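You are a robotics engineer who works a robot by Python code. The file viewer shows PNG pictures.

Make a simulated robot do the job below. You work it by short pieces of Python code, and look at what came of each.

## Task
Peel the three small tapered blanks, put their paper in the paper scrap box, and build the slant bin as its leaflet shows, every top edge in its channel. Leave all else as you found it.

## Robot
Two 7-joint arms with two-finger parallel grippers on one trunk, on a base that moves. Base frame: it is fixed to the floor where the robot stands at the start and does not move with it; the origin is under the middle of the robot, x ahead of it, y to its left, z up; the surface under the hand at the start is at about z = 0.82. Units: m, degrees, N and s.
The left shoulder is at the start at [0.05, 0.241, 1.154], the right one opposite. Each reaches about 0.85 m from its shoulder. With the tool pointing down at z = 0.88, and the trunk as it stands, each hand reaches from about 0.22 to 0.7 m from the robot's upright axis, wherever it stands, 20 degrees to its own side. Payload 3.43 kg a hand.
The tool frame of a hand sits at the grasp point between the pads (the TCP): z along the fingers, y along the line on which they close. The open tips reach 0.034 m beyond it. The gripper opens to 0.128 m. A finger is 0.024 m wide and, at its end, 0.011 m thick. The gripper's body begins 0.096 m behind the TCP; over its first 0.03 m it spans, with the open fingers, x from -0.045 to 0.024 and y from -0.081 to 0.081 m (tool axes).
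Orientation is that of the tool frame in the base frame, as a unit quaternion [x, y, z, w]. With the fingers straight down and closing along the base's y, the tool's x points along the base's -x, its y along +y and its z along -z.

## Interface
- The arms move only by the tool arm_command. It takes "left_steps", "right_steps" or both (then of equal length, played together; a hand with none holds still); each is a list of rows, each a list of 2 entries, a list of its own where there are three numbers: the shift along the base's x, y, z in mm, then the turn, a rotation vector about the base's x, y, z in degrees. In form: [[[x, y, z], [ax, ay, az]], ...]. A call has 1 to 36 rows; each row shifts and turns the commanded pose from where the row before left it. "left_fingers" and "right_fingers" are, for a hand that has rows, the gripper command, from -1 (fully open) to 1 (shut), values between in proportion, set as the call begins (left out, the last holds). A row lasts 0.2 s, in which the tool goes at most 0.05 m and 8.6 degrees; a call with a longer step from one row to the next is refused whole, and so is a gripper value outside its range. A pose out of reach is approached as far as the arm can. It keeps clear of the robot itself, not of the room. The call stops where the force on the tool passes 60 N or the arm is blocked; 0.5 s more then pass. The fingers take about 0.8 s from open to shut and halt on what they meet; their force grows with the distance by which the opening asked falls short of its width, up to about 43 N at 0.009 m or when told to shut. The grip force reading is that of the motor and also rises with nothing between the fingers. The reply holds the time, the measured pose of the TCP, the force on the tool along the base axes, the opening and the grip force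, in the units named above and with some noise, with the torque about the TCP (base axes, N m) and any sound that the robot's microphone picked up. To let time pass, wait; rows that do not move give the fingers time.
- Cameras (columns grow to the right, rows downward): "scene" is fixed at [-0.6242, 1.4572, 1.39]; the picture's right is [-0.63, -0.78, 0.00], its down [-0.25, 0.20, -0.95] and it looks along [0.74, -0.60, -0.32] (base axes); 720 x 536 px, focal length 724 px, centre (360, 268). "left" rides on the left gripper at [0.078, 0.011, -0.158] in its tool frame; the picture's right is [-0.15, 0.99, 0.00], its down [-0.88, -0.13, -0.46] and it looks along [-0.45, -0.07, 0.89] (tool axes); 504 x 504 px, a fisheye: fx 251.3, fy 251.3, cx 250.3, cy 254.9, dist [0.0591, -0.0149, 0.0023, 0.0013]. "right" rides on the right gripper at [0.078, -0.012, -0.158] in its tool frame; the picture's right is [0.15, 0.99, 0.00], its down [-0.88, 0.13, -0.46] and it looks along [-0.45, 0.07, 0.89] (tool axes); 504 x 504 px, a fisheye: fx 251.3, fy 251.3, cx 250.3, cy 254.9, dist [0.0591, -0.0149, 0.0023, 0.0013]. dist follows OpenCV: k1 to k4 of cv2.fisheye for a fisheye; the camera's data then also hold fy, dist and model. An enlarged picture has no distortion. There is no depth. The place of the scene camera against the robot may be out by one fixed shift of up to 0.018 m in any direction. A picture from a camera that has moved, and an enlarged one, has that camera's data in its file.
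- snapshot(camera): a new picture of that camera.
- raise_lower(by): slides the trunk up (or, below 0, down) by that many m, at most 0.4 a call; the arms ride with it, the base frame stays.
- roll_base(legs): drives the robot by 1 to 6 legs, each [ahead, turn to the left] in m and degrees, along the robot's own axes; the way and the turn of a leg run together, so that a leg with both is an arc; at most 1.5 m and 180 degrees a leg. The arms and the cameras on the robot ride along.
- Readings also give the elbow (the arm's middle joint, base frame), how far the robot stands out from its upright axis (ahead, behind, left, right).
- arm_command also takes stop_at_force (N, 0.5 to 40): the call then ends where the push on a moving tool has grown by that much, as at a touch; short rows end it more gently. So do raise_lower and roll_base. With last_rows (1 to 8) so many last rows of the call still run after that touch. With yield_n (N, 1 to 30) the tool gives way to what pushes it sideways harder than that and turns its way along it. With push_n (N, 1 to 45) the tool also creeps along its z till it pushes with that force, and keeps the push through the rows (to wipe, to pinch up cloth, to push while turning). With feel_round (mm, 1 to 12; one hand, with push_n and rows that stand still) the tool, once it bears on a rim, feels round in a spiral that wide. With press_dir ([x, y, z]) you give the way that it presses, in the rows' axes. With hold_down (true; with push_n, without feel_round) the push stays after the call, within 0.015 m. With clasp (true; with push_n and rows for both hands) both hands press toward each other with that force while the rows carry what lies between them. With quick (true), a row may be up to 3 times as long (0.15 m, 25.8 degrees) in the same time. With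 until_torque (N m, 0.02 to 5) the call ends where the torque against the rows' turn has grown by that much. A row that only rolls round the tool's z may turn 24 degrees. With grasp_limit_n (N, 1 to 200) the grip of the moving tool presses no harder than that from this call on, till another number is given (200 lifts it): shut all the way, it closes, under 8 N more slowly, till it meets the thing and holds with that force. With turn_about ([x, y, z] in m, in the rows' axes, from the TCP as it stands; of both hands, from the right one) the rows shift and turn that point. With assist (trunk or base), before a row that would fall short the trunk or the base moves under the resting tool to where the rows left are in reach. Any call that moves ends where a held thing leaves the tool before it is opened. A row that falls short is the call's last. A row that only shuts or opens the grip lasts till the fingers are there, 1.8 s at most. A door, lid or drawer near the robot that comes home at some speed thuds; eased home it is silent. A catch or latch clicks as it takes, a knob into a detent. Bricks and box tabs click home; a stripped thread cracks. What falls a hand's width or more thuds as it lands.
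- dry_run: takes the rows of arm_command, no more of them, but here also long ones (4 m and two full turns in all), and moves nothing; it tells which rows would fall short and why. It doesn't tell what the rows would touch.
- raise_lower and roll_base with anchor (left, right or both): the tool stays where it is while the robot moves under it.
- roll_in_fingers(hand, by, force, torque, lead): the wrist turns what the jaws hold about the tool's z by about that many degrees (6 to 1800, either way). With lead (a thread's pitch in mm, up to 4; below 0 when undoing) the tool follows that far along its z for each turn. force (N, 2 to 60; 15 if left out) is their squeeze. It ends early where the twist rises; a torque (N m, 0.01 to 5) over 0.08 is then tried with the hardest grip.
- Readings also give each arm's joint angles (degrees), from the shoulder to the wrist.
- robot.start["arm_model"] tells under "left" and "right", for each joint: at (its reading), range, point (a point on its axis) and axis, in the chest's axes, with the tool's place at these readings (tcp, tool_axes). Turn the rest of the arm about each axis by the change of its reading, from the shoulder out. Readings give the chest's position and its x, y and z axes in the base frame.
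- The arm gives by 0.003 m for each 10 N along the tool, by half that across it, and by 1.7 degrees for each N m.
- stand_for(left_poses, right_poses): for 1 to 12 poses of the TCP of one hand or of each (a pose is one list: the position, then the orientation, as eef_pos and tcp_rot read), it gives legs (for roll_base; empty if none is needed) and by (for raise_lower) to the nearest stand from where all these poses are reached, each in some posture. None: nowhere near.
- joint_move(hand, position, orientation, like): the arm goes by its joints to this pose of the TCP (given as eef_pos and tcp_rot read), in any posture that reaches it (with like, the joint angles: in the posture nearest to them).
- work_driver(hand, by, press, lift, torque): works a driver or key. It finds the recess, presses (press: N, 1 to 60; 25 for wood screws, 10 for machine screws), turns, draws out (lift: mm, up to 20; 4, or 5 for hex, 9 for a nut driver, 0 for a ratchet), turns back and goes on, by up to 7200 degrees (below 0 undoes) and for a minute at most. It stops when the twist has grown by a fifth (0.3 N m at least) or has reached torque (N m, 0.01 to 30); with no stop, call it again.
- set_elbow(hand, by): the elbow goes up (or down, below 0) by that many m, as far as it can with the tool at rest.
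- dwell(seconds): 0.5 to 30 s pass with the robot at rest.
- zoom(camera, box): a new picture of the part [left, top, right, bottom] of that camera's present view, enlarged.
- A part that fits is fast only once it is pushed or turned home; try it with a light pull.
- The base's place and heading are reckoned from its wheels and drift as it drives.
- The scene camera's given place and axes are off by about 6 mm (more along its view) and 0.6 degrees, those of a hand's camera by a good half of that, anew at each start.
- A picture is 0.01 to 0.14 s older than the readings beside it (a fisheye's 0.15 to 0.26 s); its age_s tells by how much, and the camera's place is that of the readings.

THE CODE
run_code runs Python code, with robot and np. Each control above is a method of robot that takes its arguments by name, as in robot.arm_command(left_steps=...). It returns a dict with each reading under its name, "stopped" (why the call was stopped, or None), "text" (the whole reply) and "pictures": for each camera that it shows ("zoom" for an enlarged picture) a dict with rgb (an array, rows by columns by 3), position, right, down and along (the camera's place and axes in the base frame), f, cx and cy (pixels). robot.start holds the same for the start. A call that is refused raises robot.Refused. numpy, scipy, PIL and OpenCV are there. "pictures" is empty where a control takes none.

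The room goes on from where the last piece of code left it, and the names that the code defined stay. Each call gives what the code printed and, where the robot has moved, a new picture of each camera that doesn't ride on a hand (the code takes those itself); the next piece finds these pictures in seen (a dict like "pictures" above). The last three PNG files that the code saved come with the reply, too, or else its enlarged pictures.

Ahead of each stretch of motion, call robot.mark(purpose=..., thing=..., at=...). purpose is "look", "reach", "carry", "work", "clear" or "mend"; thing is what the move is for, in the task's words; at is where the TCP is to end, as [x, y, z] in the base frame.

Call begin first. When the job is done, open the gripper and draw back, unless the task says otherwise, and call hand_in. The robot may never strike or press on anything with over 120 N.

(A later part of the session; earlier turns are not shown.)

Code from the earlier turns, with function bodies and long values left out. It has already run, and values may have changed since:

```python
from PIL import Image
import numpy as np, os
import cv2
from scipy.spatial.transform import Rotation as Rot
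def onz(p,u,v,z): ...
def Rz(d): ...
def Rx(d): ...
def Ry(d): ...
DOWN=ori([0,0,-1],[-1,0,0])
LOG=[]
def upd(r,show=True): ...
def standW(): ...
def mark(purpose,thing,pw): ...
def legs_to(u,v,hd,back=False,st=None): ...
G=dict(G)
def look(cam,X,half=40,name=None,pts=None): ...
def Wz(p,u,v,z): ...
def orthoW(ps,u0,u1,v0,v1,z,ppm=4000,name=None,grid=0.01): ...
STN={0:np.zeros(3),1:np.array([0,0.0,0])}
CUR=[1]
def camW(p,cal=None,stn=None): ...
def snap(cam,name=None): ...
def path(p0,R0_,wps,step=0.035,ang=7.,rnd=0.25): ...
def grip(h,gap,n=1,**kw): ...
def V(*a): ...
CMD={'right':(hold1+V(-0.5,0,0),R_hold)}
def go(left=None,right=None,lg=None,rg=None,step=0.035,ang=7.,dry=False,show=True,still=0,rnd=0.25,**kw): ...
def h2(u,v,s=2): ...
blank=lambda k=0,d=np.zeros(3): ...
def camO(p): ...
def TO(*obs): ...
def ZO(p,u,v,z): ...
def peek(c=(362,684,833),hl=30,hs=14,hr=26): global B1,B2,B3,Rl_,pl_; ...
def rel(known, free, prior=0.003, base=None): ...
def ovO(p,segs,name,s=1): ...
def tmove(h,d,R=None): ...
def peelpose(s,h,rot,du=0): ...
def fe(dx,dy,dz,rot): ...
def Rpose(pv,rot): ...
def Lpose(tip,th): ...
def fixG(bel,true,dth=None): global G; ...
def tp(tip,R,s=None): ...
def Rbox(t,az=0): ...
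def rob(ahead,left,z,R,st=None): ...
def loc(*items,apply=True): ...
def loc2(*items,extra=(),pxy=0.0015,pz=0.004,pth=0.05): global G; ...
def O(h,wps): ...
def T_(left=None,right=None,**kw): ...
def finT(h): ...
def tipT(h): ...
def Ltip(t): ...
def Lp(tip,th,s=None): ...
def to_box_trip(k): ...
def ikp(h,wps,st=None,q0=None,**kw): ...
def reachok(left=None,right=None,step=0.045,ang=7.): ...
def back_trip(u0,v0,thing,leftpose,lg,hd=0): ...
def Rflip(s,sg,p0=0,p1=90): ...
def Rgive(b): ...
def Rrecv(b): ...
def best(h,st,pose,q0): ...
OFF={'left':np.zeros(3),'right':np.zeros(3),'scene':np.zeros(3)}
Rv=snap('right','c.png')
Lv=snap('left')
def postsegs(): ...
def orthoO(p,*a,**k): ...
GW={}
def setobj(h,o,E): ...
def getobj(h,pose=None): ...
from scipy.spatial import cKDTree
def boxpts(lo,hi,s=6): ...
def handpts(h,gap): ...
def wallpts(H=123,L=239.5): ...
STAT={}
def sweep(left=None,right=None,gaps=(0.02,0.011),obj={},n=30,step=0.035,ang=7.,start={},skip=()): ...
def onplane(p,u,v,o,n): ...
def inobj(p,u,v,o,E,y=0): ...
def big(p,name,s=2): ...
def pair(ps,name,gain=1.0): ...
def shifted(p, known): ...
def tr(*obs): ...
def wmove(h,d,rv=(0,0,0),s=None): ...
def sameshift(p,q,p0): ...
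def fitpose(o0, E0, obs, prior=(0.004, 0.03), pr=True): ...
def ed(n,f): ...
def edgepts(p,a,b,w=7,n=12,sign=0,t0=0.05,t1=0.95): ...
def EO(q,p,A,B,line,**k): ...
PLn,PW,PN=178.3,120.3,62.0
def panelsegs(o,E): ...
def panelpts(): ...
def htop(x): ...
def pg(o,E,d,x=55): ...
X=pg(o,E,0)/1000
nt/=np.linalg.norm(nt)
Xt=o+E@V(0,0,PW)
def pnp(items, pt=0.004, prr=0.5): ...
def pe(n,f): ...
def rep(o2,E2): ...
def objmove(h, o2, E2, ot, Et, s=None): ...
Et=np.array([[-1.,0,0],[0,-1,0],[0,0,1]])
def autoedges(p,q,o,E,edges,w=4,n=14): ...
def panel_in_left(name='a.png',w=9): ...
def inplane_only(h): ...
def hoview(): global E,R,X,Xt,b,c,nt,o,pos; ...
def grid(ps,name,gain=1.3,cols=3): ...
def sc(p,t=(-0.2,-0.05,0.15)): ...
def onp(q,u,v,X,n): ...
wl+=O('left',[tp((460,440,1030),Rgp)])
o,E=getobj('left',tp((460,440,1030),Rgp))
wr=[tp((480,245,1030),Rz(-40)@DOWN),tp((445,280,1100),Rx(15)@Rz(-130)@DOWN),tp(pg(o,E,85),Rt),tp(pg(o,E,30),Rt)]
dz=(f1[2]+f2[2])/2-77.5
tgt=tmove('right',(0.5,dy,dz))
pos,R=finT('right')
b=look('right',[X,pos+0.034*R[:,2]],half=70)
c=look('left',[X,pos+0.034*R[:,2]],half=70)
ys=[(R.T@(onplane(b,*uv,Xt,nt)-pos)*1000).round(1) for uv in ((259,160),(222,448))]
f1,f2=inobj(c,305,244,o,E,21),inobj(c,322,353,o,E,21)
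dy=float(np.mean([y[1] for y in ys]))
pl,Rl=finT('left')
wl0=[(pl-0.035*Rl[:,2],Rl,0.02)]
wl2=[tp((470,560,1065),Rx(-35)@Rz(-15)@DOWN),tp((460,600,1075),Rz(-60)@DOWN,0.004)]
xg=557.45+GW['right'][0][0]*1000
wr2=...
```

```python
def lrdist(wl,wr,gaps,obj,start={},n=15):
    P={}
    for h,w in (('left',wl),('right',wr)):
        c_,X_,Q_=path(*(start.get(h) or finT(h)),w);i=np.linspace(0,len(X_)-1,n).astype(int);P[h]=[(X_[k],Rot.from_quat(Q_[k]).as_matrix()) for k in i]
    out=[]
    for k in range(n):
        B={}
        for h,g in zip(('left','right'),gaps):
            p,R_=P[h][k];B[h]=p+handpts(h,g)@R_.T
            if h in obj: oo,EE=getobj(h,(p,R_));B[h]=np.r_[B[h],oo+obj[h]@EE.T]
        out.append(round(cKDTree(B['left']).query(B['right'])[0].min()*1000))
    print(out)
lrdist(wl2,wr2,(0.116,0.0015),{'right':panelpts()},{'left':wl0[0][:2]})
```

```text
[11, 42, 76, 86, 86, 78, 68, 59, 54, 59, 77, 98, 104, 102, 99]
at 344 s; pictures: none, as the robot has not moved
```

```python
mark('clear','third tapered panel',wl0[0][0])
grip('left',0.116,1)
T_(left=wl0,show=False)
mark('carry','third tapered panel',tp((xg,362.6,899),DOWN)[0])
OFF['right']=V(-1.5,-2,2.5)
T_(left=wl2,right=wr2,still=2,ang=7,lg=0.03)
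o,E=getobj('right');rep(o,E)
s2=look('scene',[V(558,362.6,962)],half=14);s4=look('scene',[V(380,362.6,1000)],half=22);s5=look('scene',[V(470,362.6,990)],half=60)
r1=look('right',[V(378,362.6,892),V(380,362.6,1030)],half=30);r5=look('right',[V(373,112,892)],half=16);r6=look('right',[V(563,112,952)],half=16)
r4=look('right',[V(500,362.6,965),V(550,362.6,830)],half=30)
pair([s2,s4],'a.png',1.6)
grid([r1,r4,r5,r6],'b.png',cols=2);ovO(s5,panelsegs(o,E),'c.png')
```

```text
t 344.9 stopped: None
  * left_mean force [0.29, -0.04, -0.69]
  * right_mean force [0.03, -0.17, 0.16]
  * left joints allow a turn about the tool's z of [210.0, -140.0]
  left W [ 462.2894  468.685  1048.5   ] z [ 0.002 -0.826 -0.563] F [0.4129 0.5287 1.    ] gap 0.1154 gf 0.1 q [73.9, 77.1, -82.1, 128.3, 124.8, -44.3, 35.4] elb [0.27 0.9  1.2 ]
  right W [ 425.1851  410.7878 1083.2   ] z [ 0.031  0.564 -0.825] F [ 0.9812  0.3118 -0.5   ] gap 0.0005 gf 43.3 q [100.8, 28.2, -90.1, 123.0, -82.0, 54.7, 92.5] elb [ 0.4  -0.02  1.28]
t 351.9 stopped: None
  * left_mean force [0.44, 0.2, 0.29]
  * right_mean force [0.08, 0.04, -2.14]
  * left joints allow a turn about the tool's z of [180.0, -160.0]
  * right joints allow a turn about the tool's z of [310.0, -70.0]
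  left W [ 460.8458  598.8505 1108.1   ] z [-0.005 -0.004 -1.   ] F [-0.2544  0.2555 -0.2   ] gap 0.0298 gf 0.1 q [96.4, 61.8, -70.8, 124.2, 107.4, -108.3, 9.7] elb [0.35 0.86 1.24]
  right W [ 503.8163  366.2284 1080.3   ] z [ 0.001  0.006 -1.   ] F [ 0.1585  0.7841 -0.9   ] gap 0.0005 gf 42.9 q [97.5, 8.9, -80.9, 92.4, -82.0, 99.7, -99.0] elb [0.44 0.07 1.26]
   left fin [ 461.5  599.8 1106.7] err [-0.5  0.8 -1.8] [-0.19  0.29 -0.  ]
   right fin [ 503.4  364.4 1077.4] err [ 1.7 -0.2 -0.1] [ 0.21  0.18 -0.19]
wide bottom [558.8 362.6 969. ]; narrow bottom [380.5 363.2 969.5]; wide top [ 559.2  362.2 1089.3];
at 352 s; pictures: scene, a.png, b.png, c.png
```

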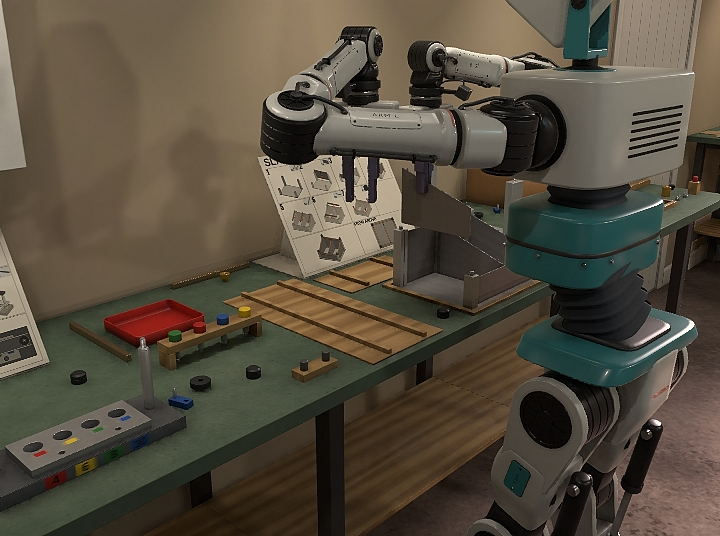

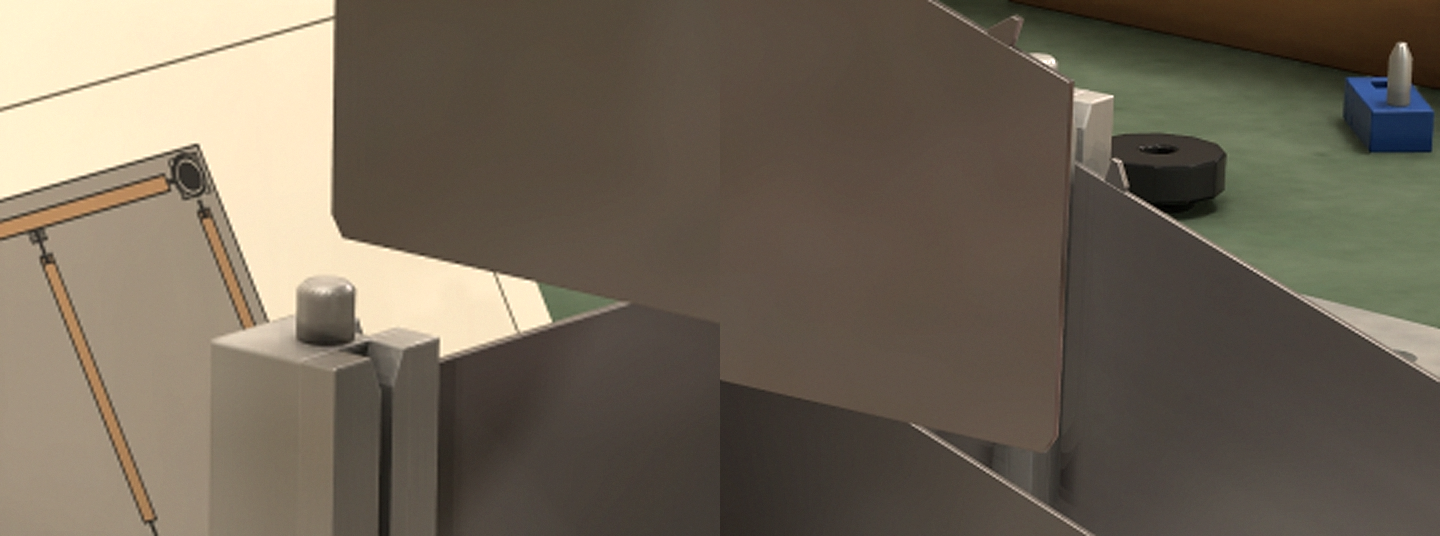

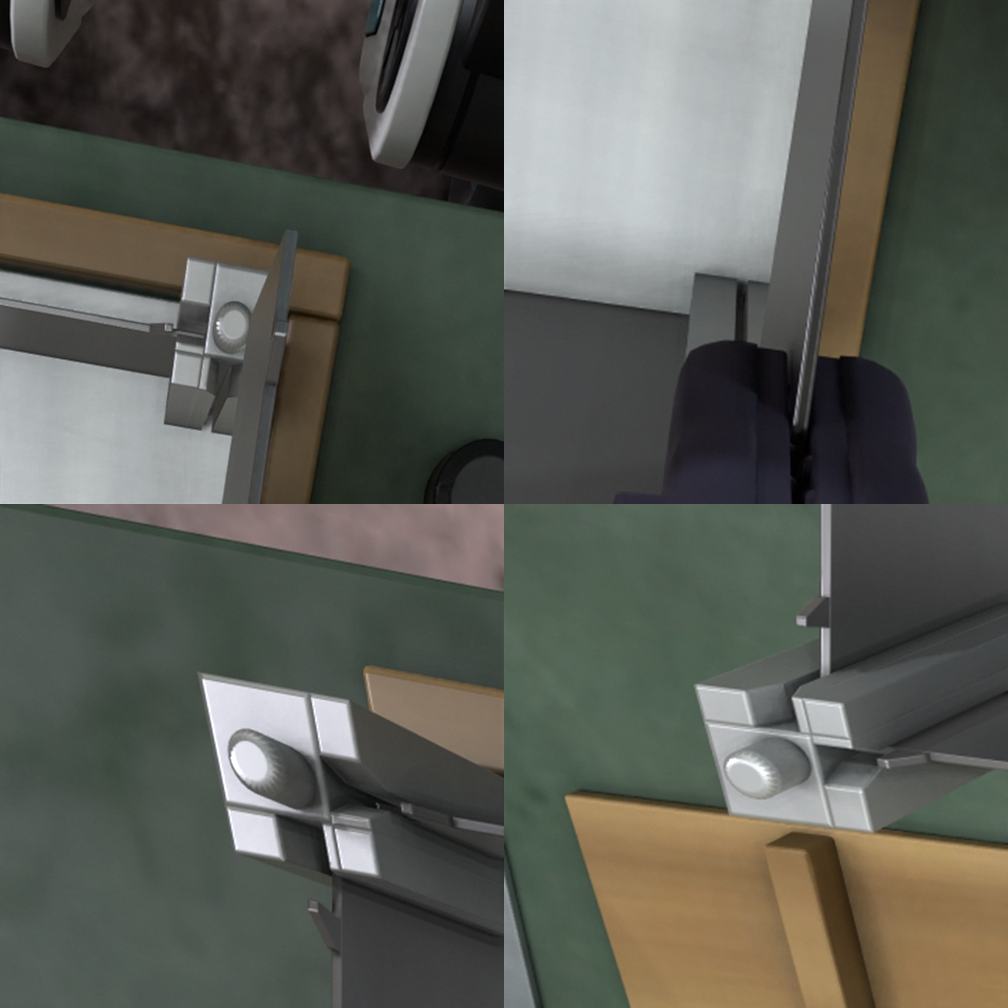

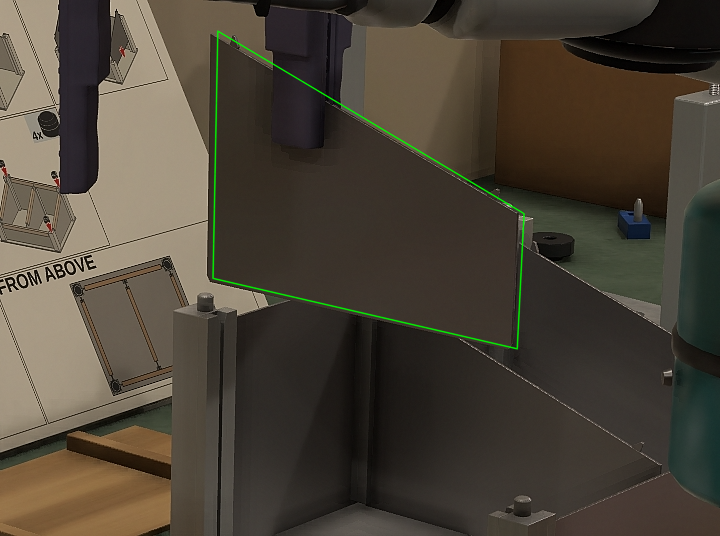

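```python
fr=pnp([(r1,{'FLw':(188,259),'FLi':(171,384),'FLi0':(164,425)}),(r4,{'BLi0':(190,273)}),
        (r5,{'FRo':(198,169),'FRw':(349,196),'FRi':(379,372),'FRs':(235,347)}),(r6,{'BRs':(190,181),'BRi':(342,199),'BRw':(368,328),'BRo':(224,310)})])
q2=shifted(s2,[('BLo',211,342),('BLs',335,372),('BLi',439,337)]);q4=sc(s4,(0,0,0.3))
obs=EO(q2,s2,(335,0),(331,210),pe('w',-1),w=5)+EO(q2,s2,(346,239),(620,298),pe('bot',-1),w=5)+[(q4,349,84,(PLn,-.75,PN),None)]+EO(q4,s4,(5,382),(180,420),pe('bot',-1),w=4)\
  +[(fr(r1),291,231,(PLn,0,PN),None)]+EO(fr(r1),r1,(248,330),(223,500),pe('bot',1),w=4)+EO(fr(r4),r4,(308,0),(261,310),pe('bot',1),w=4)+EO(fr(r4),r4,(366,0),(319,310),pe('top',-1),w=4)
o2,E2=fitpose(o,E,obs,prior=(0.004,0.02));rep(o2,E2)
```

```text
pnp res [0.2 0.3 0.2 0.2 0.3 0.2 0.3 0.2 0.2 0.5 0.1 0.2] t [ 0.9 -2.2 -0.4] r [ 0.42 -0.18  0.19]
scene shift [0.15 0.01 0.46] res [0.18 0.12 0.29]
res [ 0.2  0.1  0.  -0.  -0.2 -0.  -0.2 -0.1 -0.2  0.8  0.  -0.2  0.   0.   0.1  0.1 -0.2  0.3] d [ 3.   0.1 -1.6] rot [0.08 0.25 0.17]
wide bottom [561.8 362.7 967.4]; narrow bottom [383.5 362.8 968.7]; wide top [ 562.7  362.1 1087.7];
at 352 s; pictures: none, as the robot has not moved
```

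```python
OFF['right']=OFF['right']+V(2.8,0,-1.2)
setobj('right',o2,E2)
w=[objmove('right',o2,E2,V(555.3,362.6,963),Et,0.004),objmove('right',o2,E2,V(555.3,362.6,944),Et,0.006),objmove('right',o2,E2,V(557.0,362.6,904),Et,0.012)]
r=go(right=w,stop_at_force=6,rnd=0,still=1)
o,E=getobj('right');rep(o,E)
s2=look('scene',[V(550,362.6,940)],half=24);s4=look('scene',[V(378,362.6,902)],half=14);r1=look('right',[V(378,362.6,892),V(380,362.6,965)],half=30)
pair([s2,s4],'a.png',1.5);pair([r1],'b.png',1.3)
```

```text
t 355.4 stopped: None
  * right joints allow a turn about the tool's z of [270.0, -70.0]
  left W [ 460.924   598.7327 1108.1   ] z [-0.005 -0.006 -1.   ] F [-0.6079  0.0208  0.    ] gap 0.0298 gf 0.0 q [96.3, 61.8, -70.8, 124.2, 107.5, -108.3, 9.7] elb [0.35 0.86 1.24]
  right W [ 498.0302  365.8675 1015.1   ] z [ 0.008 -0.001 -1.   ] F [ 0.4525  0.7247 -2.3   ] gap 0.0005 gf 43.1 q [91.7, 9.7, -86.0, 96.6, -88.3, 94.2, -96.7] elb [0.44 0.07 1.23]
   right fin [ 497.8  365.3 1013. ] err [ 1.8  0.2 -0.7] [ 0.2  -0.06 -0.3 ]
wide bottom [557.5 362.9 903.6]; narrow bottom [379.2 363.2 902.8]; wide top [ 557.   362.9 1023.9];
at 355 s; pictures: scene, a.png, b.png
```

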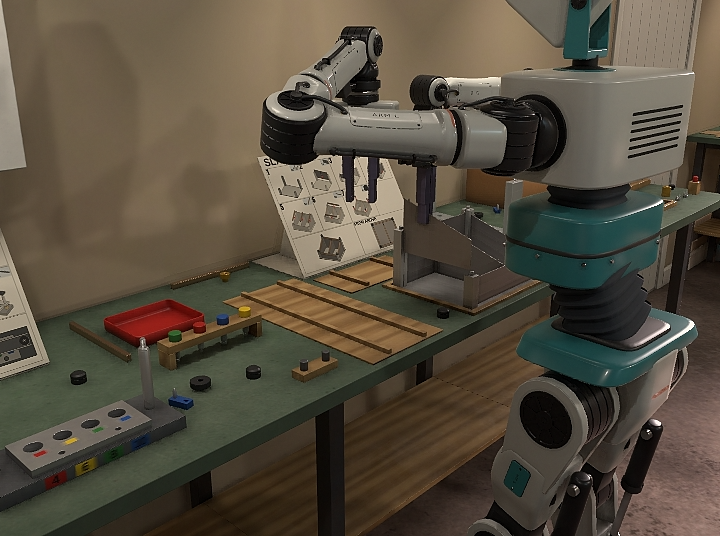

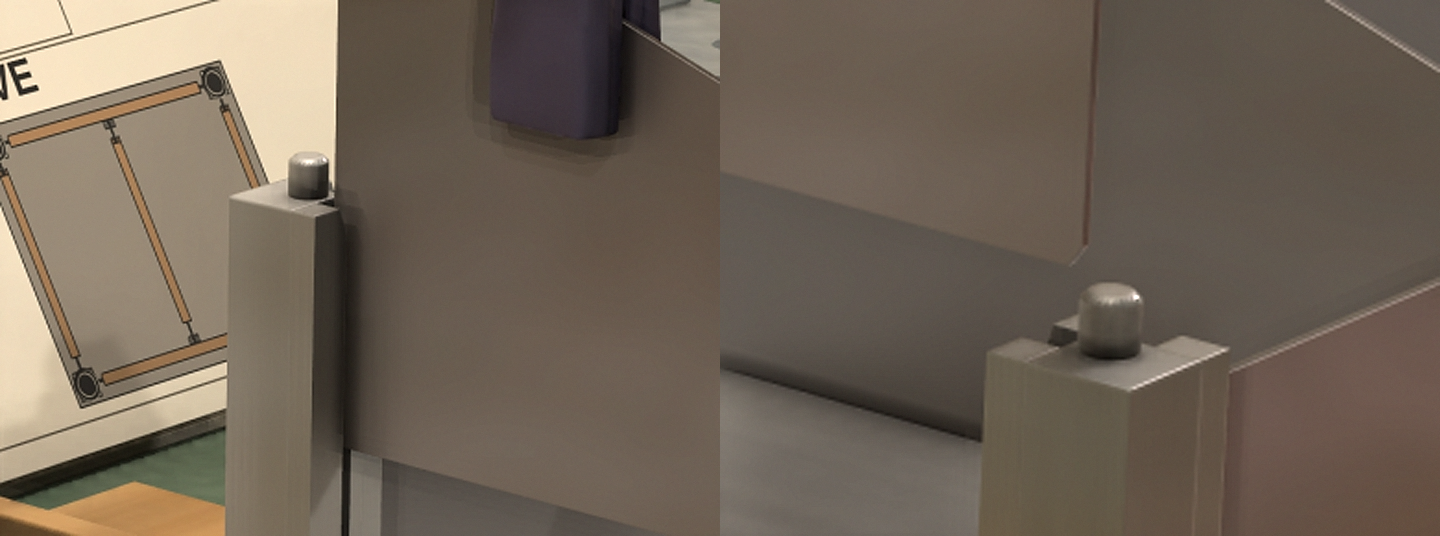

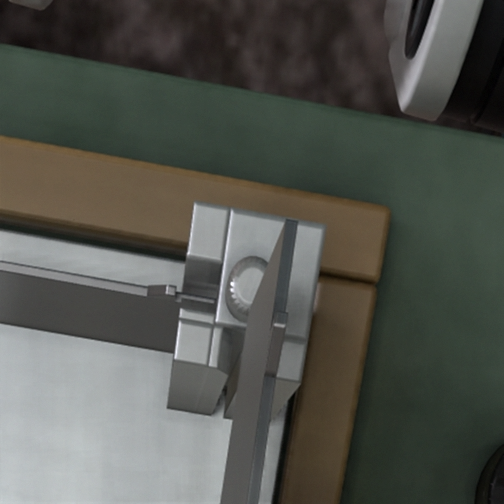

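```python
qr=shifted(r1,[('FLw',194,201),('FLo',326,225),('FLi',173,359),('FLs',302,383)])
q4=shifted(s4,[('FLs',267,351),('FLo',408,391),('FLw',510,348)])
nt_=onz(qr,292,220,0.9648)*1000;e,_,_=edgepts(r1,(245,330),(219,500),w=4);be=[onz(qr,*x,0.9028)*1000 for x in e];print(nt_,be)
cs=onp(q4,363,246,(0,be[0][1]+1.5,0),np.array([0,1.,0]));print('scene corner',cs)
du=379.15-(nt_[0]+cs[0])/2;dv=362.6-(be[0][1]+0.75);print(du,dv)
if abs(du)<2.5 and abs(dv)<2.5:
    rv=(0,0,-np.degrees(dv/178));d=(du,dv*57/178)
    w=[wmove('right',(*d,-3),rv,s=0.003),wmove('right',(*d,-18),rv,s=0.005),wmove('right',(*d,-73),rv,s=0.012),wmove('right',(*d,-85),rv,s=0.003)]
    r=go(right=w,stop_at_force=10,rnd=0)
    o,E=getobj('right');rep(o,E)
    s2=look('scene',[V(470,362.6,880)],half=50);ovO(s2,panelsegs(V(557.45,362.6,822.3),Et),'a.png')
    r1=look('right',[V(378,362.6,892),V(450,362.6,822)],half=40,name='b.png')
```

```text
right shift [-2.21 -0.2   1.3 ] res [0.17 0.24 0.31 0.17]
scene shift [-0.28 -0.01 -0.14] res [0.19 0.19 0.08]
[376.7974 363.9399 964.8   ] [array([380.909 , 362.4662, 902.8   ]), array([402.5698, 362.4568, 902.8   ])]
scene corner [376.9348 363.9662 905.7516]
2.283932656351112 -0.616201029677768
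t 359.8 stopped: None
  * right joints allow a turn about the tool's z of [280.0, -70.0]
  left W [ 460.7885  599.5762 1108.4   ] z [-0.002 -0.006 -1.   ] F [-0.7257 -0.0574 -0.3   ] gap 0.0298 gf 0.1 q [96.3, 61.8, -70.8, 124.3, 107.5, -108.3, 9.8] elb [0.35 0.86 1.24]
  right W [500.0291 365.1574 934.1   ] z [ 0.006  0.001 -1.   ] F [-3.1762  0.4379  6.2   ] gap 0.0005 gf 42.9 q [84.3, 9.9, -92.5, 95.7, -96.3, 87.0, -98.0] elb [0.44 0.07 1.19]
   right fin [499.7 365.1 930.3] err [1.4 0.3 1.6] [ 0.3   0.07 -0.09]
wide bottom [559.2 363.3 820.8]; narrow bottom [380.9 362.4 820.5]; wide top [558.9 363.2 941.1];
at 360 s; pictures: scene, a.png, b.png
```

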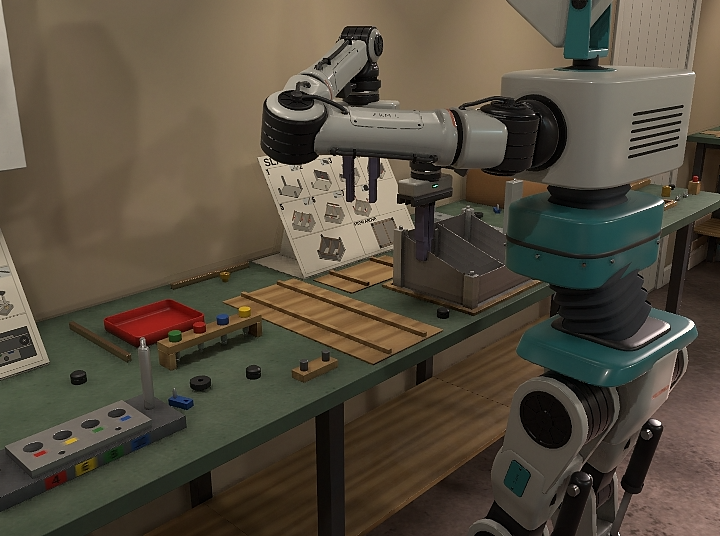

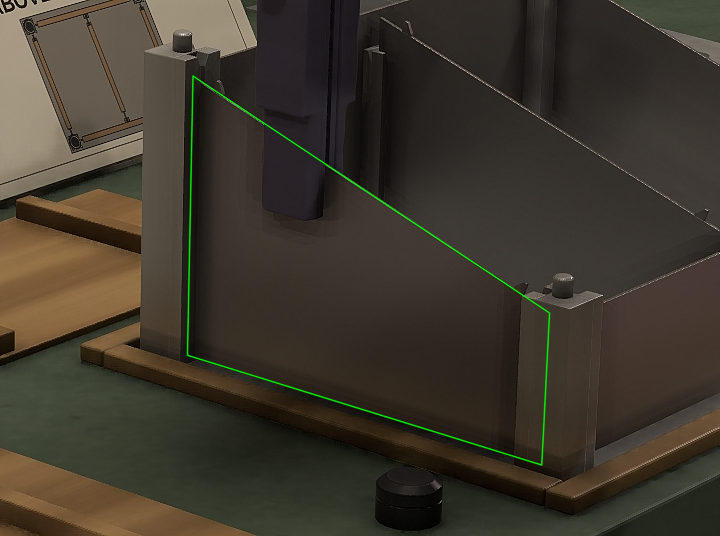

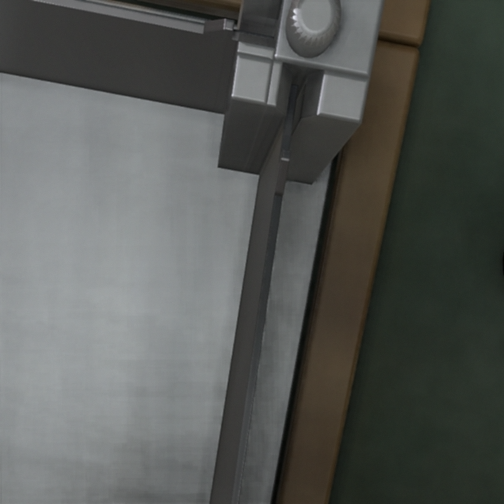

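```python
STAT['pL']=V(557.45,362.6,822.3)+panelpts()@Et.T
print(STN,CUR,G)
pics=[(k,v['cam'],v.get('st'),(camW(v)['position']*1000).round()) for k,v in list(globals().items()) if isinstance(v,dict) and 'rgb' in v and v.get('cam') in ('left','right') and v['rgb'].shape[0]==504 and 'dist' in v]
for p in pics: print(p)
```

```text
{0: array([0., 0., 0.]), 1: array([-0.0023, -0.0103, -0.0119]), 2: array([-0.0021, -0.0137, -0.0279]), 3: array([-0.0154, -0.0171, -0.0455]), 4: array([-0.0046, -0.0195, -0.0495]), 5: array([-0.0163, -0.0208, -0.0647]), 6: array([-0.0132, -0.0188, -0.0717]), 7: array([-0.0156, -0.0207, -0.0639])} [7] {'R': array([[ 0.9802, -0.1981,  0.    ],
       [ 0.1981,  0.9802,  0.    ],
       [ 0.    ,  0.    ,  1.    ]]), 't': array([0.0112, 0.0234, 0.    ])}
('L0', 'left', None, array([ 391.,  330., 1233.]))
('R0', 'right', None, array([ 351., -102., 1165.]))
('Rv', 'right', 6, array([-105., -521., 1250.]))
('Lv', 'left', 6, array([ 736., -348., 1188.]))
('s', 'right', 1, array([ 384.,  563., 1163.]))
('pR', 'right', 7, array([ 423.,  106., 1238.]))
('pL', 'left', 7, array([ 676.,  513., 1020.]))
at 360 s; pictures: none, as the robot has not moved
```

```python
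orthoW(Lv,0.30,0.96,-1.0,-0.05,0.825,ppm=1400,name='a.png',grid=0.05)
Image.fromarray(cv2.resize(Lv['rgb'],None,fx=2,fy=2,interpolation=cv2.INTER_CUBIC)).save('b.png')
Image.fromarray(cv2.resize(Rv['rgb'],None,fx=2,fy=2,interpolation=cv2.INTER_CUBIC)).save('c.png')
print(robot.start['text'][:1500])
```

```text
clock: 0.0
left_eef_pos: [0.4248, 0.3678, 1.0724]
left_tcp_rot: [0.0, 1.0, 0.0, 0.0]
left_contact_force: [0.4, 0.5, 0.3]
left_wrist_torque: [0.01, 0.01, -0.02]
left_finger_gap: 0.128
left_gripper_force: 0.0
left_joint angles: [-25.4, 126.1, 31.8, 99.4, 121.9, -86.1, 26.1]
left_elbow: [0.1473, 0.4849, 1.3178]
right_eef_pos: [0.4388, -0.0432, 1.0045]
right_tcp_rot: [0.0, 1.0, 0.0, 0.0]
right_contact_force: [-0.5, -0.7, 0.2]
right_wrist_torque: [0.01, -0.01, 0.0]
right_finger_gap: 0.1282
right_gripper_force: 0.1
right_joint angles: [94.7, 19.0, -80.1, 94.2, -84.6, 101.0, -103.9]
right_elbow: [0.3464, -0.3213, 1.1803]
trunk travel left (down, up): [-0.325, 0.076]
robot x, y, heading: [-0.0011, -0.0011, 0.1]
stands out: [0.483, 0.28, 0.559, 0.384]
chest position: [-0.0006, 0.0003, 1.1541]
chest axes: [[1.0, 0.0, 0.0], [0.0, 1.0, 0.0], [0.0, 0.0, 1.0]]
at 360 s; pictures: a.png, b.png, c.png
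```

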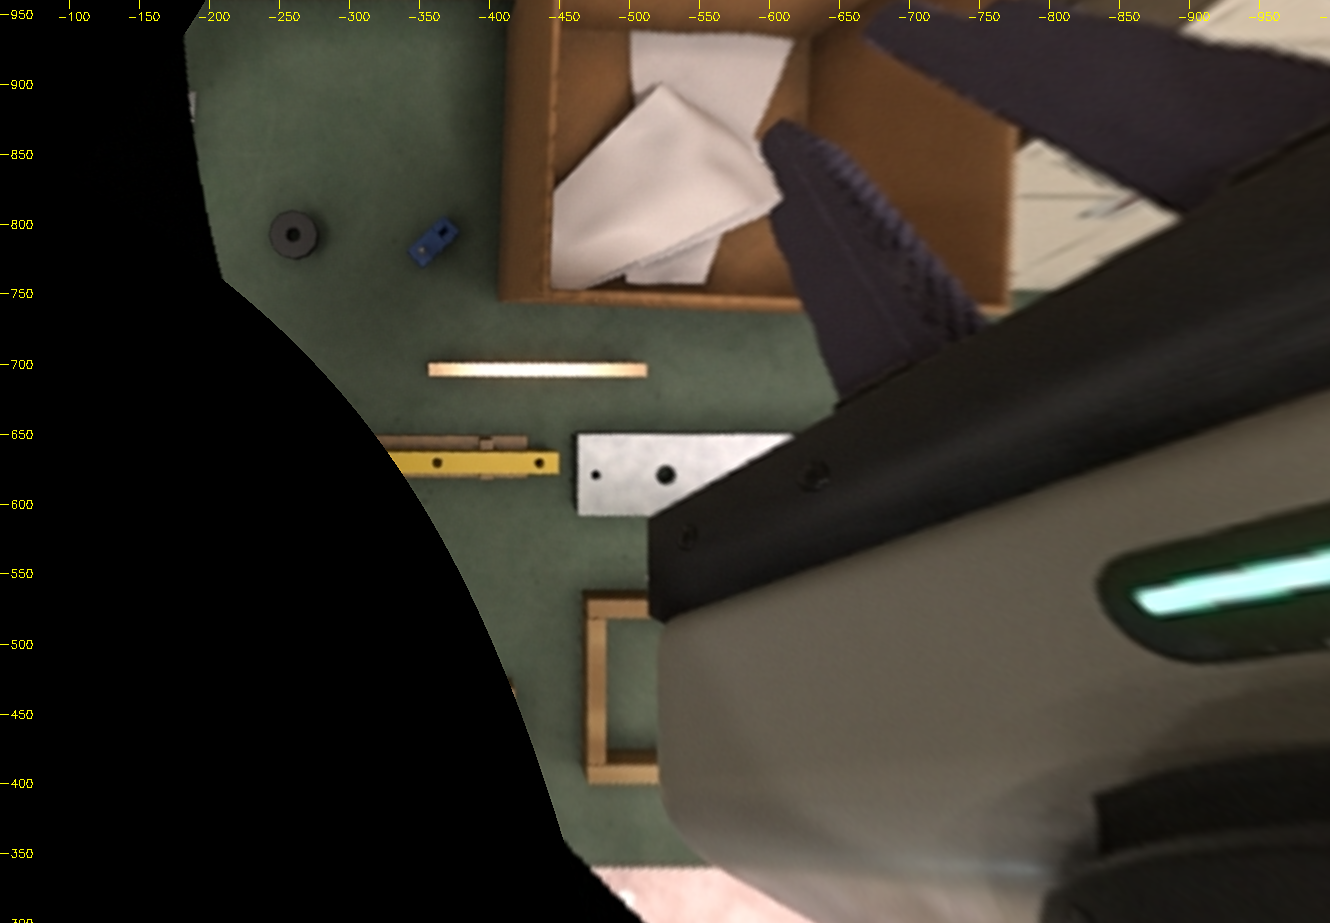

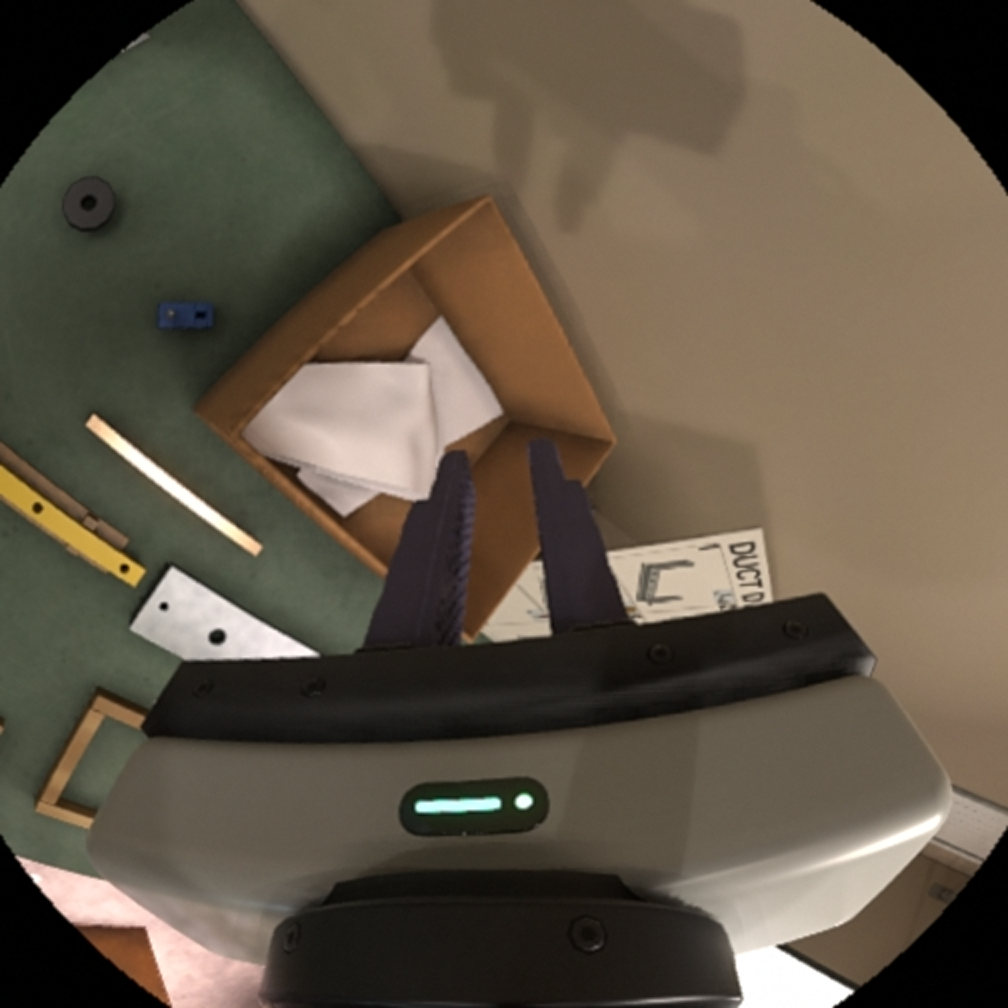

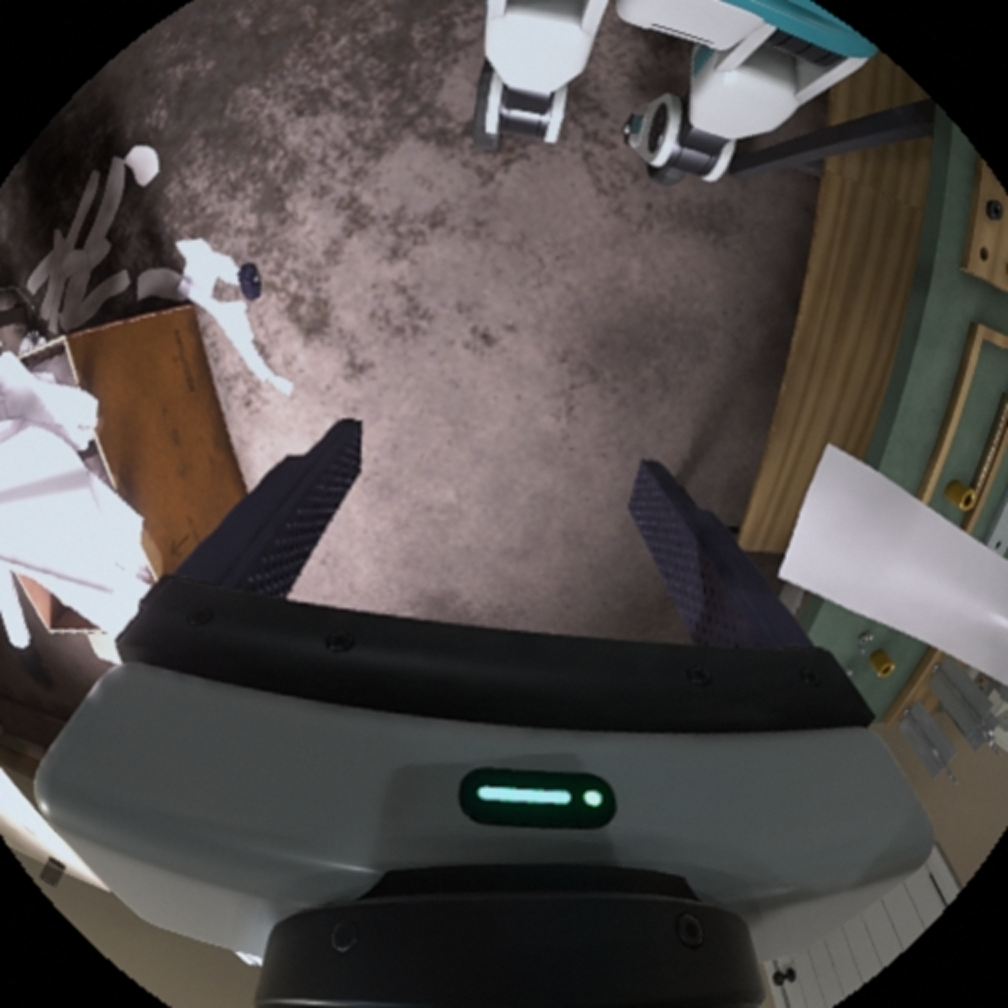

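```python
for nm,uv,z in (('carton corner',(195,307),0),('carton side',(245,495),0),('leg foot',(735,168),0),('litter',(290,388),0),('litter2',(250,280),0),('shelf corner',(740,552),0.2),('shelf',(822,180),0.2)):
    print(nm,Wz(Rv,*h2(*uv),z))
print([ (l.get('clock'),l.get('robot x, y, heading')) for i,l in enumerate(LOG) if i==0 or abs(l['robot x, y, heading'][1]-LOG[i-1]['robot x, y, heading'][1])>0.02])
for hd,vv in ((-30,-0.55),(-20,-0.58),(0,-0.6)):
    st=(0.09,vv,hd,1.20)
    print(st)
    for nm,h,pose,q0 in (('ch4 L','left',tp((510,-606,822),Rz(-90)@DOWN),[100,30,-95,100,100,-75,0]),('ch3 L','left',tp((694,-432,822),Rz(-90)@DOWN),[100,30,-95,100,100,-75,0]),('ch5 R','right',tp((554,-839,822),Rz(7)@DOWN),[85,40,-90,100,-95,85,-110])):
        print('  ',nm,best(h,st,pose,q0))
Rs=Ry(-18.4)@DOWN;print(Rs)
for vv in (0.0,0.05,0.1):
    st=(0.10,vv,0,1.20);print(st)
    for nm,h,pose,q0 in (('left panel L','left',tp((468,362.6,905),Rs),[100,30,-95,100,100,-75,50]),('mid R','right',tp((468,237.6,905),Rs),[85,20,-90,100,-95,85,-110]),('right R','right',tp((468,112.6,905),Rs),[85,20,-90,100,-95,85,-110]),
        ('ch3 R','right',tp((694,-432,822),Ry(-6)@Rz(-90)@DOWN),[85,40,-90,60,-95,85,-60]),('ch3 R+','right',tp((694,-432,822),Ry(-6)@Rz(90)@DOWN),[85,40,-90,60,-95,85,100])):
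        print('  ',nm,best(h,st,pose,q0))
```

```text
carton corner [-0.9082 -0.6229  0.    ]
carton side [-0.8103 -1.1706  0.    ]
leg foot [ 0.4379 -0.182   0.    ]
litter [-0.6352 -0.8436  0.    ]
litter2 [-0.7375 -0.559   0.    ]
shelf corner [ 0.5777 -1.128   0.2   ]
shelf [ 0.5631 -0.2036  0.2   ]
[(11.4, [-0.0656, 0.629, 7.6]), (77.7, [0.0606, -0.1575, -79.8]), (100.9, [-0.0256, 0.635, 11.5]), (131.9, [0.0778, -0.1422, -81.9]), (154.6, [-0.0148, 0.6525, 9.6]), (184.0, [0.0969, -0.1561, -81.7]), (204.4, [0.0373, 0.4043, 7.5])]
(0.09, -0.55, -30, 1.2)
   ch4 L (array([ 75.,  43., -93., 114.,  74., -83.,  12.]), 30, 0)
   ch3 L (array([ 69.,  65., -82.,  90.,  81., -79., -34.]), 36, 0)
   ch5 R (array([  83.,    4., -100.,   57.,  -90.,   77., -163.]), 9, 0)
(0.09, -0.58, -20, 1.2)
   ch4 L (array([ 75.,  35., -93., 108.,  75., -83.,   5.]), 32, 0)
   ch3 L (array([ 71.,  52., -81.,  81.,  80., -82., -41.]), 33, 0)
   ch5 R (array([  84.,   18., -100.,   74.,  -92.,   76., -150.]), 22, 0)
(0.09, -0.6, 0, 1.2)
   ch4 L (array([ 77.,  12., -94.,  91.,  77., -84., -10.]), 31, 0)
   ch3 L (array([ 74.,  17., -78.,  50.,  74., -86., -57.]), 29, 0)
   ch5 R (array([  79.,   48.,  -94.,   99., -100.,   79., -135.]), 36, 0)
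[[-0.9489  0.      0.3156]
 [ 0.      1.      0.    ]
 [-0.3156  0.     -0.9489]]
(0.1, 0.0, 0, 1.2)
   left panel L (array([ 71.,  93., -81., 136.,  70., -69.,  47.]), 8, 0)
   mid R (array([  81.,  -22.,  -90.,   68., -118.,   94.,  -82.]), 1, 85)
   right R (array([  88.,   -8.,  -96.,   99., -110.,   90.,  -72.]), 15, 0)
   ch3 R (array([ 77.,  47., -89.,  54., -93.,  73., -82.]), 42, 0)
   ch3 R+ (array([ 77.,  47., -88.,  54., -94.,  73.,  98.]), 42, 0)
(0.1, 0.05, 0, 1.2)
   left panel L (array([ 73.,  85., -82., 140.,  66., -75.,  58.]), 4, 0)
   mid R (array([  82.,  -21.,  -91.,   81., -115.,   94.,  -78.]), 2, 0)
   right R (array([  88.,    1.,  -96.,  110., -111.,   91.,  -71.]), 24, 0)
   ch3 R (array([ 77.,  46., -88.,  45., -91.,  73., -92.]), 42, 0)
   ch3 R+ (array([ 77.,  46., -87.,  45., -91.,  73.,  88.]), 42, 0)
(0.1, 0.1, 0, 1.2)
   left panel L (array([ 75.,  74., -85., 142.,  64., -81.,  70.]), 2, 0)
   mid R (array([  86.,  -12.,  -94.,   94., -111.,   92.,  -73.]), 11, 0)
   right R (array([  88.,   10.,  -96.,  118., -112.,   91.,  -71.]), 24, 0)
   ch3 R (array([  77.,   42.,  -86.,   27.,  -88.,   73., -106.]), 25, 0)
   ch3 R+ (array([ 77.,  42., -86.,  27., -89.,  73.,  74.]), 25, 0)
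at 360 s; pictures: none, as the robot has not moved
```

```python
for st in ((0.09,0.03,15,1.2),(0.09,0.0,20,1.2),(0.09,0.05,20,1.2),(0.09,0.03,28,1.2)):
    print(st)
    for nm,h,pose,q0 in (('left panel L','left',tp((468,362.6,905),Rs),[100,30,-95,100,100,-75,50]),('left panel L hi','left',tp((450,362.6,1000),Rs),[100,30,-95,100,100,-75,50]),('mid R','right',tp((468,237.6,905),Rs),[85,20,-90,100,-95,85,-110]),('right R','right',tp((468,112.6,905),Rs),[85,20,-90,100,-95,85,-110]),
        ('ch3 R','right',tp((694,-432,822),Ry(-6)@Rz(-90)@DOWN),[85,40,-90,60,-95,85,-60])):
        print('  ',nm,best(h,st,pose,q0))
```

```text
(0.09, 0.03, 15, 1.2)
   left panel L (array([ 77.,  61., -83., 124.,  69., -77.,  49.]), 20, 0)
   left panel L hi (array([ 88.,  63., -76., 127.,  83., -88.,  49.]), 17, 0)
   mid R (array([  88.,   -9.,  -95.,   88., -108.,   92.,  -67.]), 14, 0)
   right R (array([  90.,   13.,  -98.,  116., -109.,   92.,  -60.]), 23, 0)
   ch3 R (array([ 67.,  73., -80.,  65., -92.,  70., -83.]), 45, 0)
(0.09, 0.0, 20, 1.2)
   left panel L (array([ 77.,  57., -82., 117.,  70., -76.,  41.]), 27, 0)
   left panel L hi (array([ 87.,  59., -76., 121.,  83., -87.,  41.]), 23, 0)
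   mid R (array([  88.,   -8.,  -95.,   85., -108.,   92.,  -66.]), 15, 0)
   right R (array([  91.,   13.,  -98.,  115., -108.,   92.,  -57.]), 23, 0)
   ch3 R (array([ 59.,  81., -74.,  74., -92.,  69., -77.]), 46, 0)
(0.09, 0.05, 20, 1.2)
   left panel L (array([ 79.,  51., -85., 120.,  68., -79.,  51.]), 24, 0)
   left panel L hi (array([ 90.,  52., -78., 124.,  82., -88.,  51.]), 20, 0)
   mid R (array([  90.,    0.,  -97.,   98., -107.,   92.,  -62.]), 23, 0)
   right R (array([  91.,   21.,  -99.,  124., -109.,   92.,  -56.]), 20, 0)
   ch3 R (array([ 58.,  82., -74.,  66., -88.,  68., -87.]), 47, 0)
(0.09, 0.03, 28, 1.2)
   left panel L (array([ 79.,  41., -84., 112.,  70., -78.,  43.]), 32, 0)
   left panel L hi (array([ 90.,  43., -79., 115.,  82., -87.,  43.]), 28, 0)
   mid R (array([  91.,    6.,  -98.,  100., -106.,   92.,  -57.]), 23, 0)
   right R (array([  93.,   26., -101.,  127., -108.,   93.,  -50.]), 17, 0)
   ch3 R (array([ 50.,  95., -76.,  74., -79.,  60., -85.]), 52, 0)
at 360 s; pictures: none, as the robot has not moved
```

```python
wr=[wmove('right',(-3,0,60),s=0.03)]+O('right',[tp((520,290,1050),Rz(4)@DOWN),(lambda p,R:(p+V(0,0,34),R))(*rob(0.47,-0.16,1.07,Rz(15)@DOWN))])
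ikp('right',wr)
mark('clear','third tapered panel',wr[-1][0])
go(right=[wmove('right',(0,0,3))],rg=0.024,still=2,show=False)
go(right=wr,rg=0.03,still=1)
pR=snap('right','a.png')
def drive(u,v,hd,back=False):
    L=legs_to(u,v,hd,back);print(L)
    r=upd(robot.roll_base(legs=L));CMD.clear();n=max(STN)+1;STN[n]=STN[CUR[0]].copy();CUR[0]=n;print(standW());return r
mark('reach','short channels',V(510,-606,860))
r=drive(0.09,-0.58,-15)
pL=snap('left');pR=snap('right')
Image.fromarray(cv2.resize(pL['rgb'],None,fx=2,fy=2,interpolation=cv2.INTER_CUBIC)).save('b.png')
Image.fromarray(cv2.resize(pR['rgb'],None,fx=2,fy=2,interpolation=cv2.INTER_CUBIC)).save('c.png')
```

```text
right [ 89.  10. -88.  97. -91.  92. -97.] err 0.000 elbow [0.44 0.07 1.22] wrist [0.49 0.37 1.22]
right [ 101.   21.  -85.   98.  -79.   97. -110.] err 0.000 elbow [0.42 0.01 1.28] wrist [0.52 0.29 1.32]
right [ 106.   36.  -90.   95.  -76.   98. -135.] err 0.000 elbow [ 0.38 -0.06  1.29] wrist [0.56 0.18 1.34]
t 362.9 stopped: None
  * right joints allow a turn about the tool's z of [310.0, -30.0]
  left W [ 461.3004  600.595  1108.    ] z [-0.005 -0.006 -1.   ] F [-0.5089  0.5109  0.5   ] gap 0.0298 gf 0.1 q [95.4, 62.1, -70.6, 124.7, 106.8, -107.9, 9.7] elb [0.35 0.86 1.25]
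  right W [ 560.7782  176.5865 1105.2   ] z [-0.004  0.01  -1.   ] F [ 0.0584 -0.2158  0.2   ] gap 0.0298 gf 0.1 q [100.3, 35.6, -83.0, 93.8, -80.0, 102.0, -135.2] elb [ 0.38 -0.06  1.28]
   right fin [ 561.   174.8 1101.6] err [ 3.3 -3.6 -1.1] [ 0.49  0.24 -0.1 ]
[[0.0, -86.74015566150865], [0.948222911098605, 0.0], [0.0, 75.6656789133076]]
t 374.7 stopped: None
  left W [ 493.1303 -429.7282 1108.2   ] z [-0.007 -0.005 -1.   ] F [-0.0396 -0.196   0.6   ] gap 0.0298 gf 0.1 q [95.4, 62.0, -70.5, 124.7, 106.8, -107.9, 9.8] elb [ 0.44 -0.15  1.25]
  right W [ 497.1391 -863.2127 1103.1   ] z [-0.001  0.008 -1.   ] F [-0.3337 -0.1366 -0.2   ] gap 0.0298 gf 0.0 q [100.3, 35.6, -83.0, 93.9, -80.1, 102.0, -134.9] elb [ 0.27 -1.05  1.27]
(np.float64(0.09286003071822266), np.float64(-0.5737919563916027), np.float64(-17.125523251798942), 1.2229)
at 375 s; pictures: scene, a.png, b.png, c.png
```

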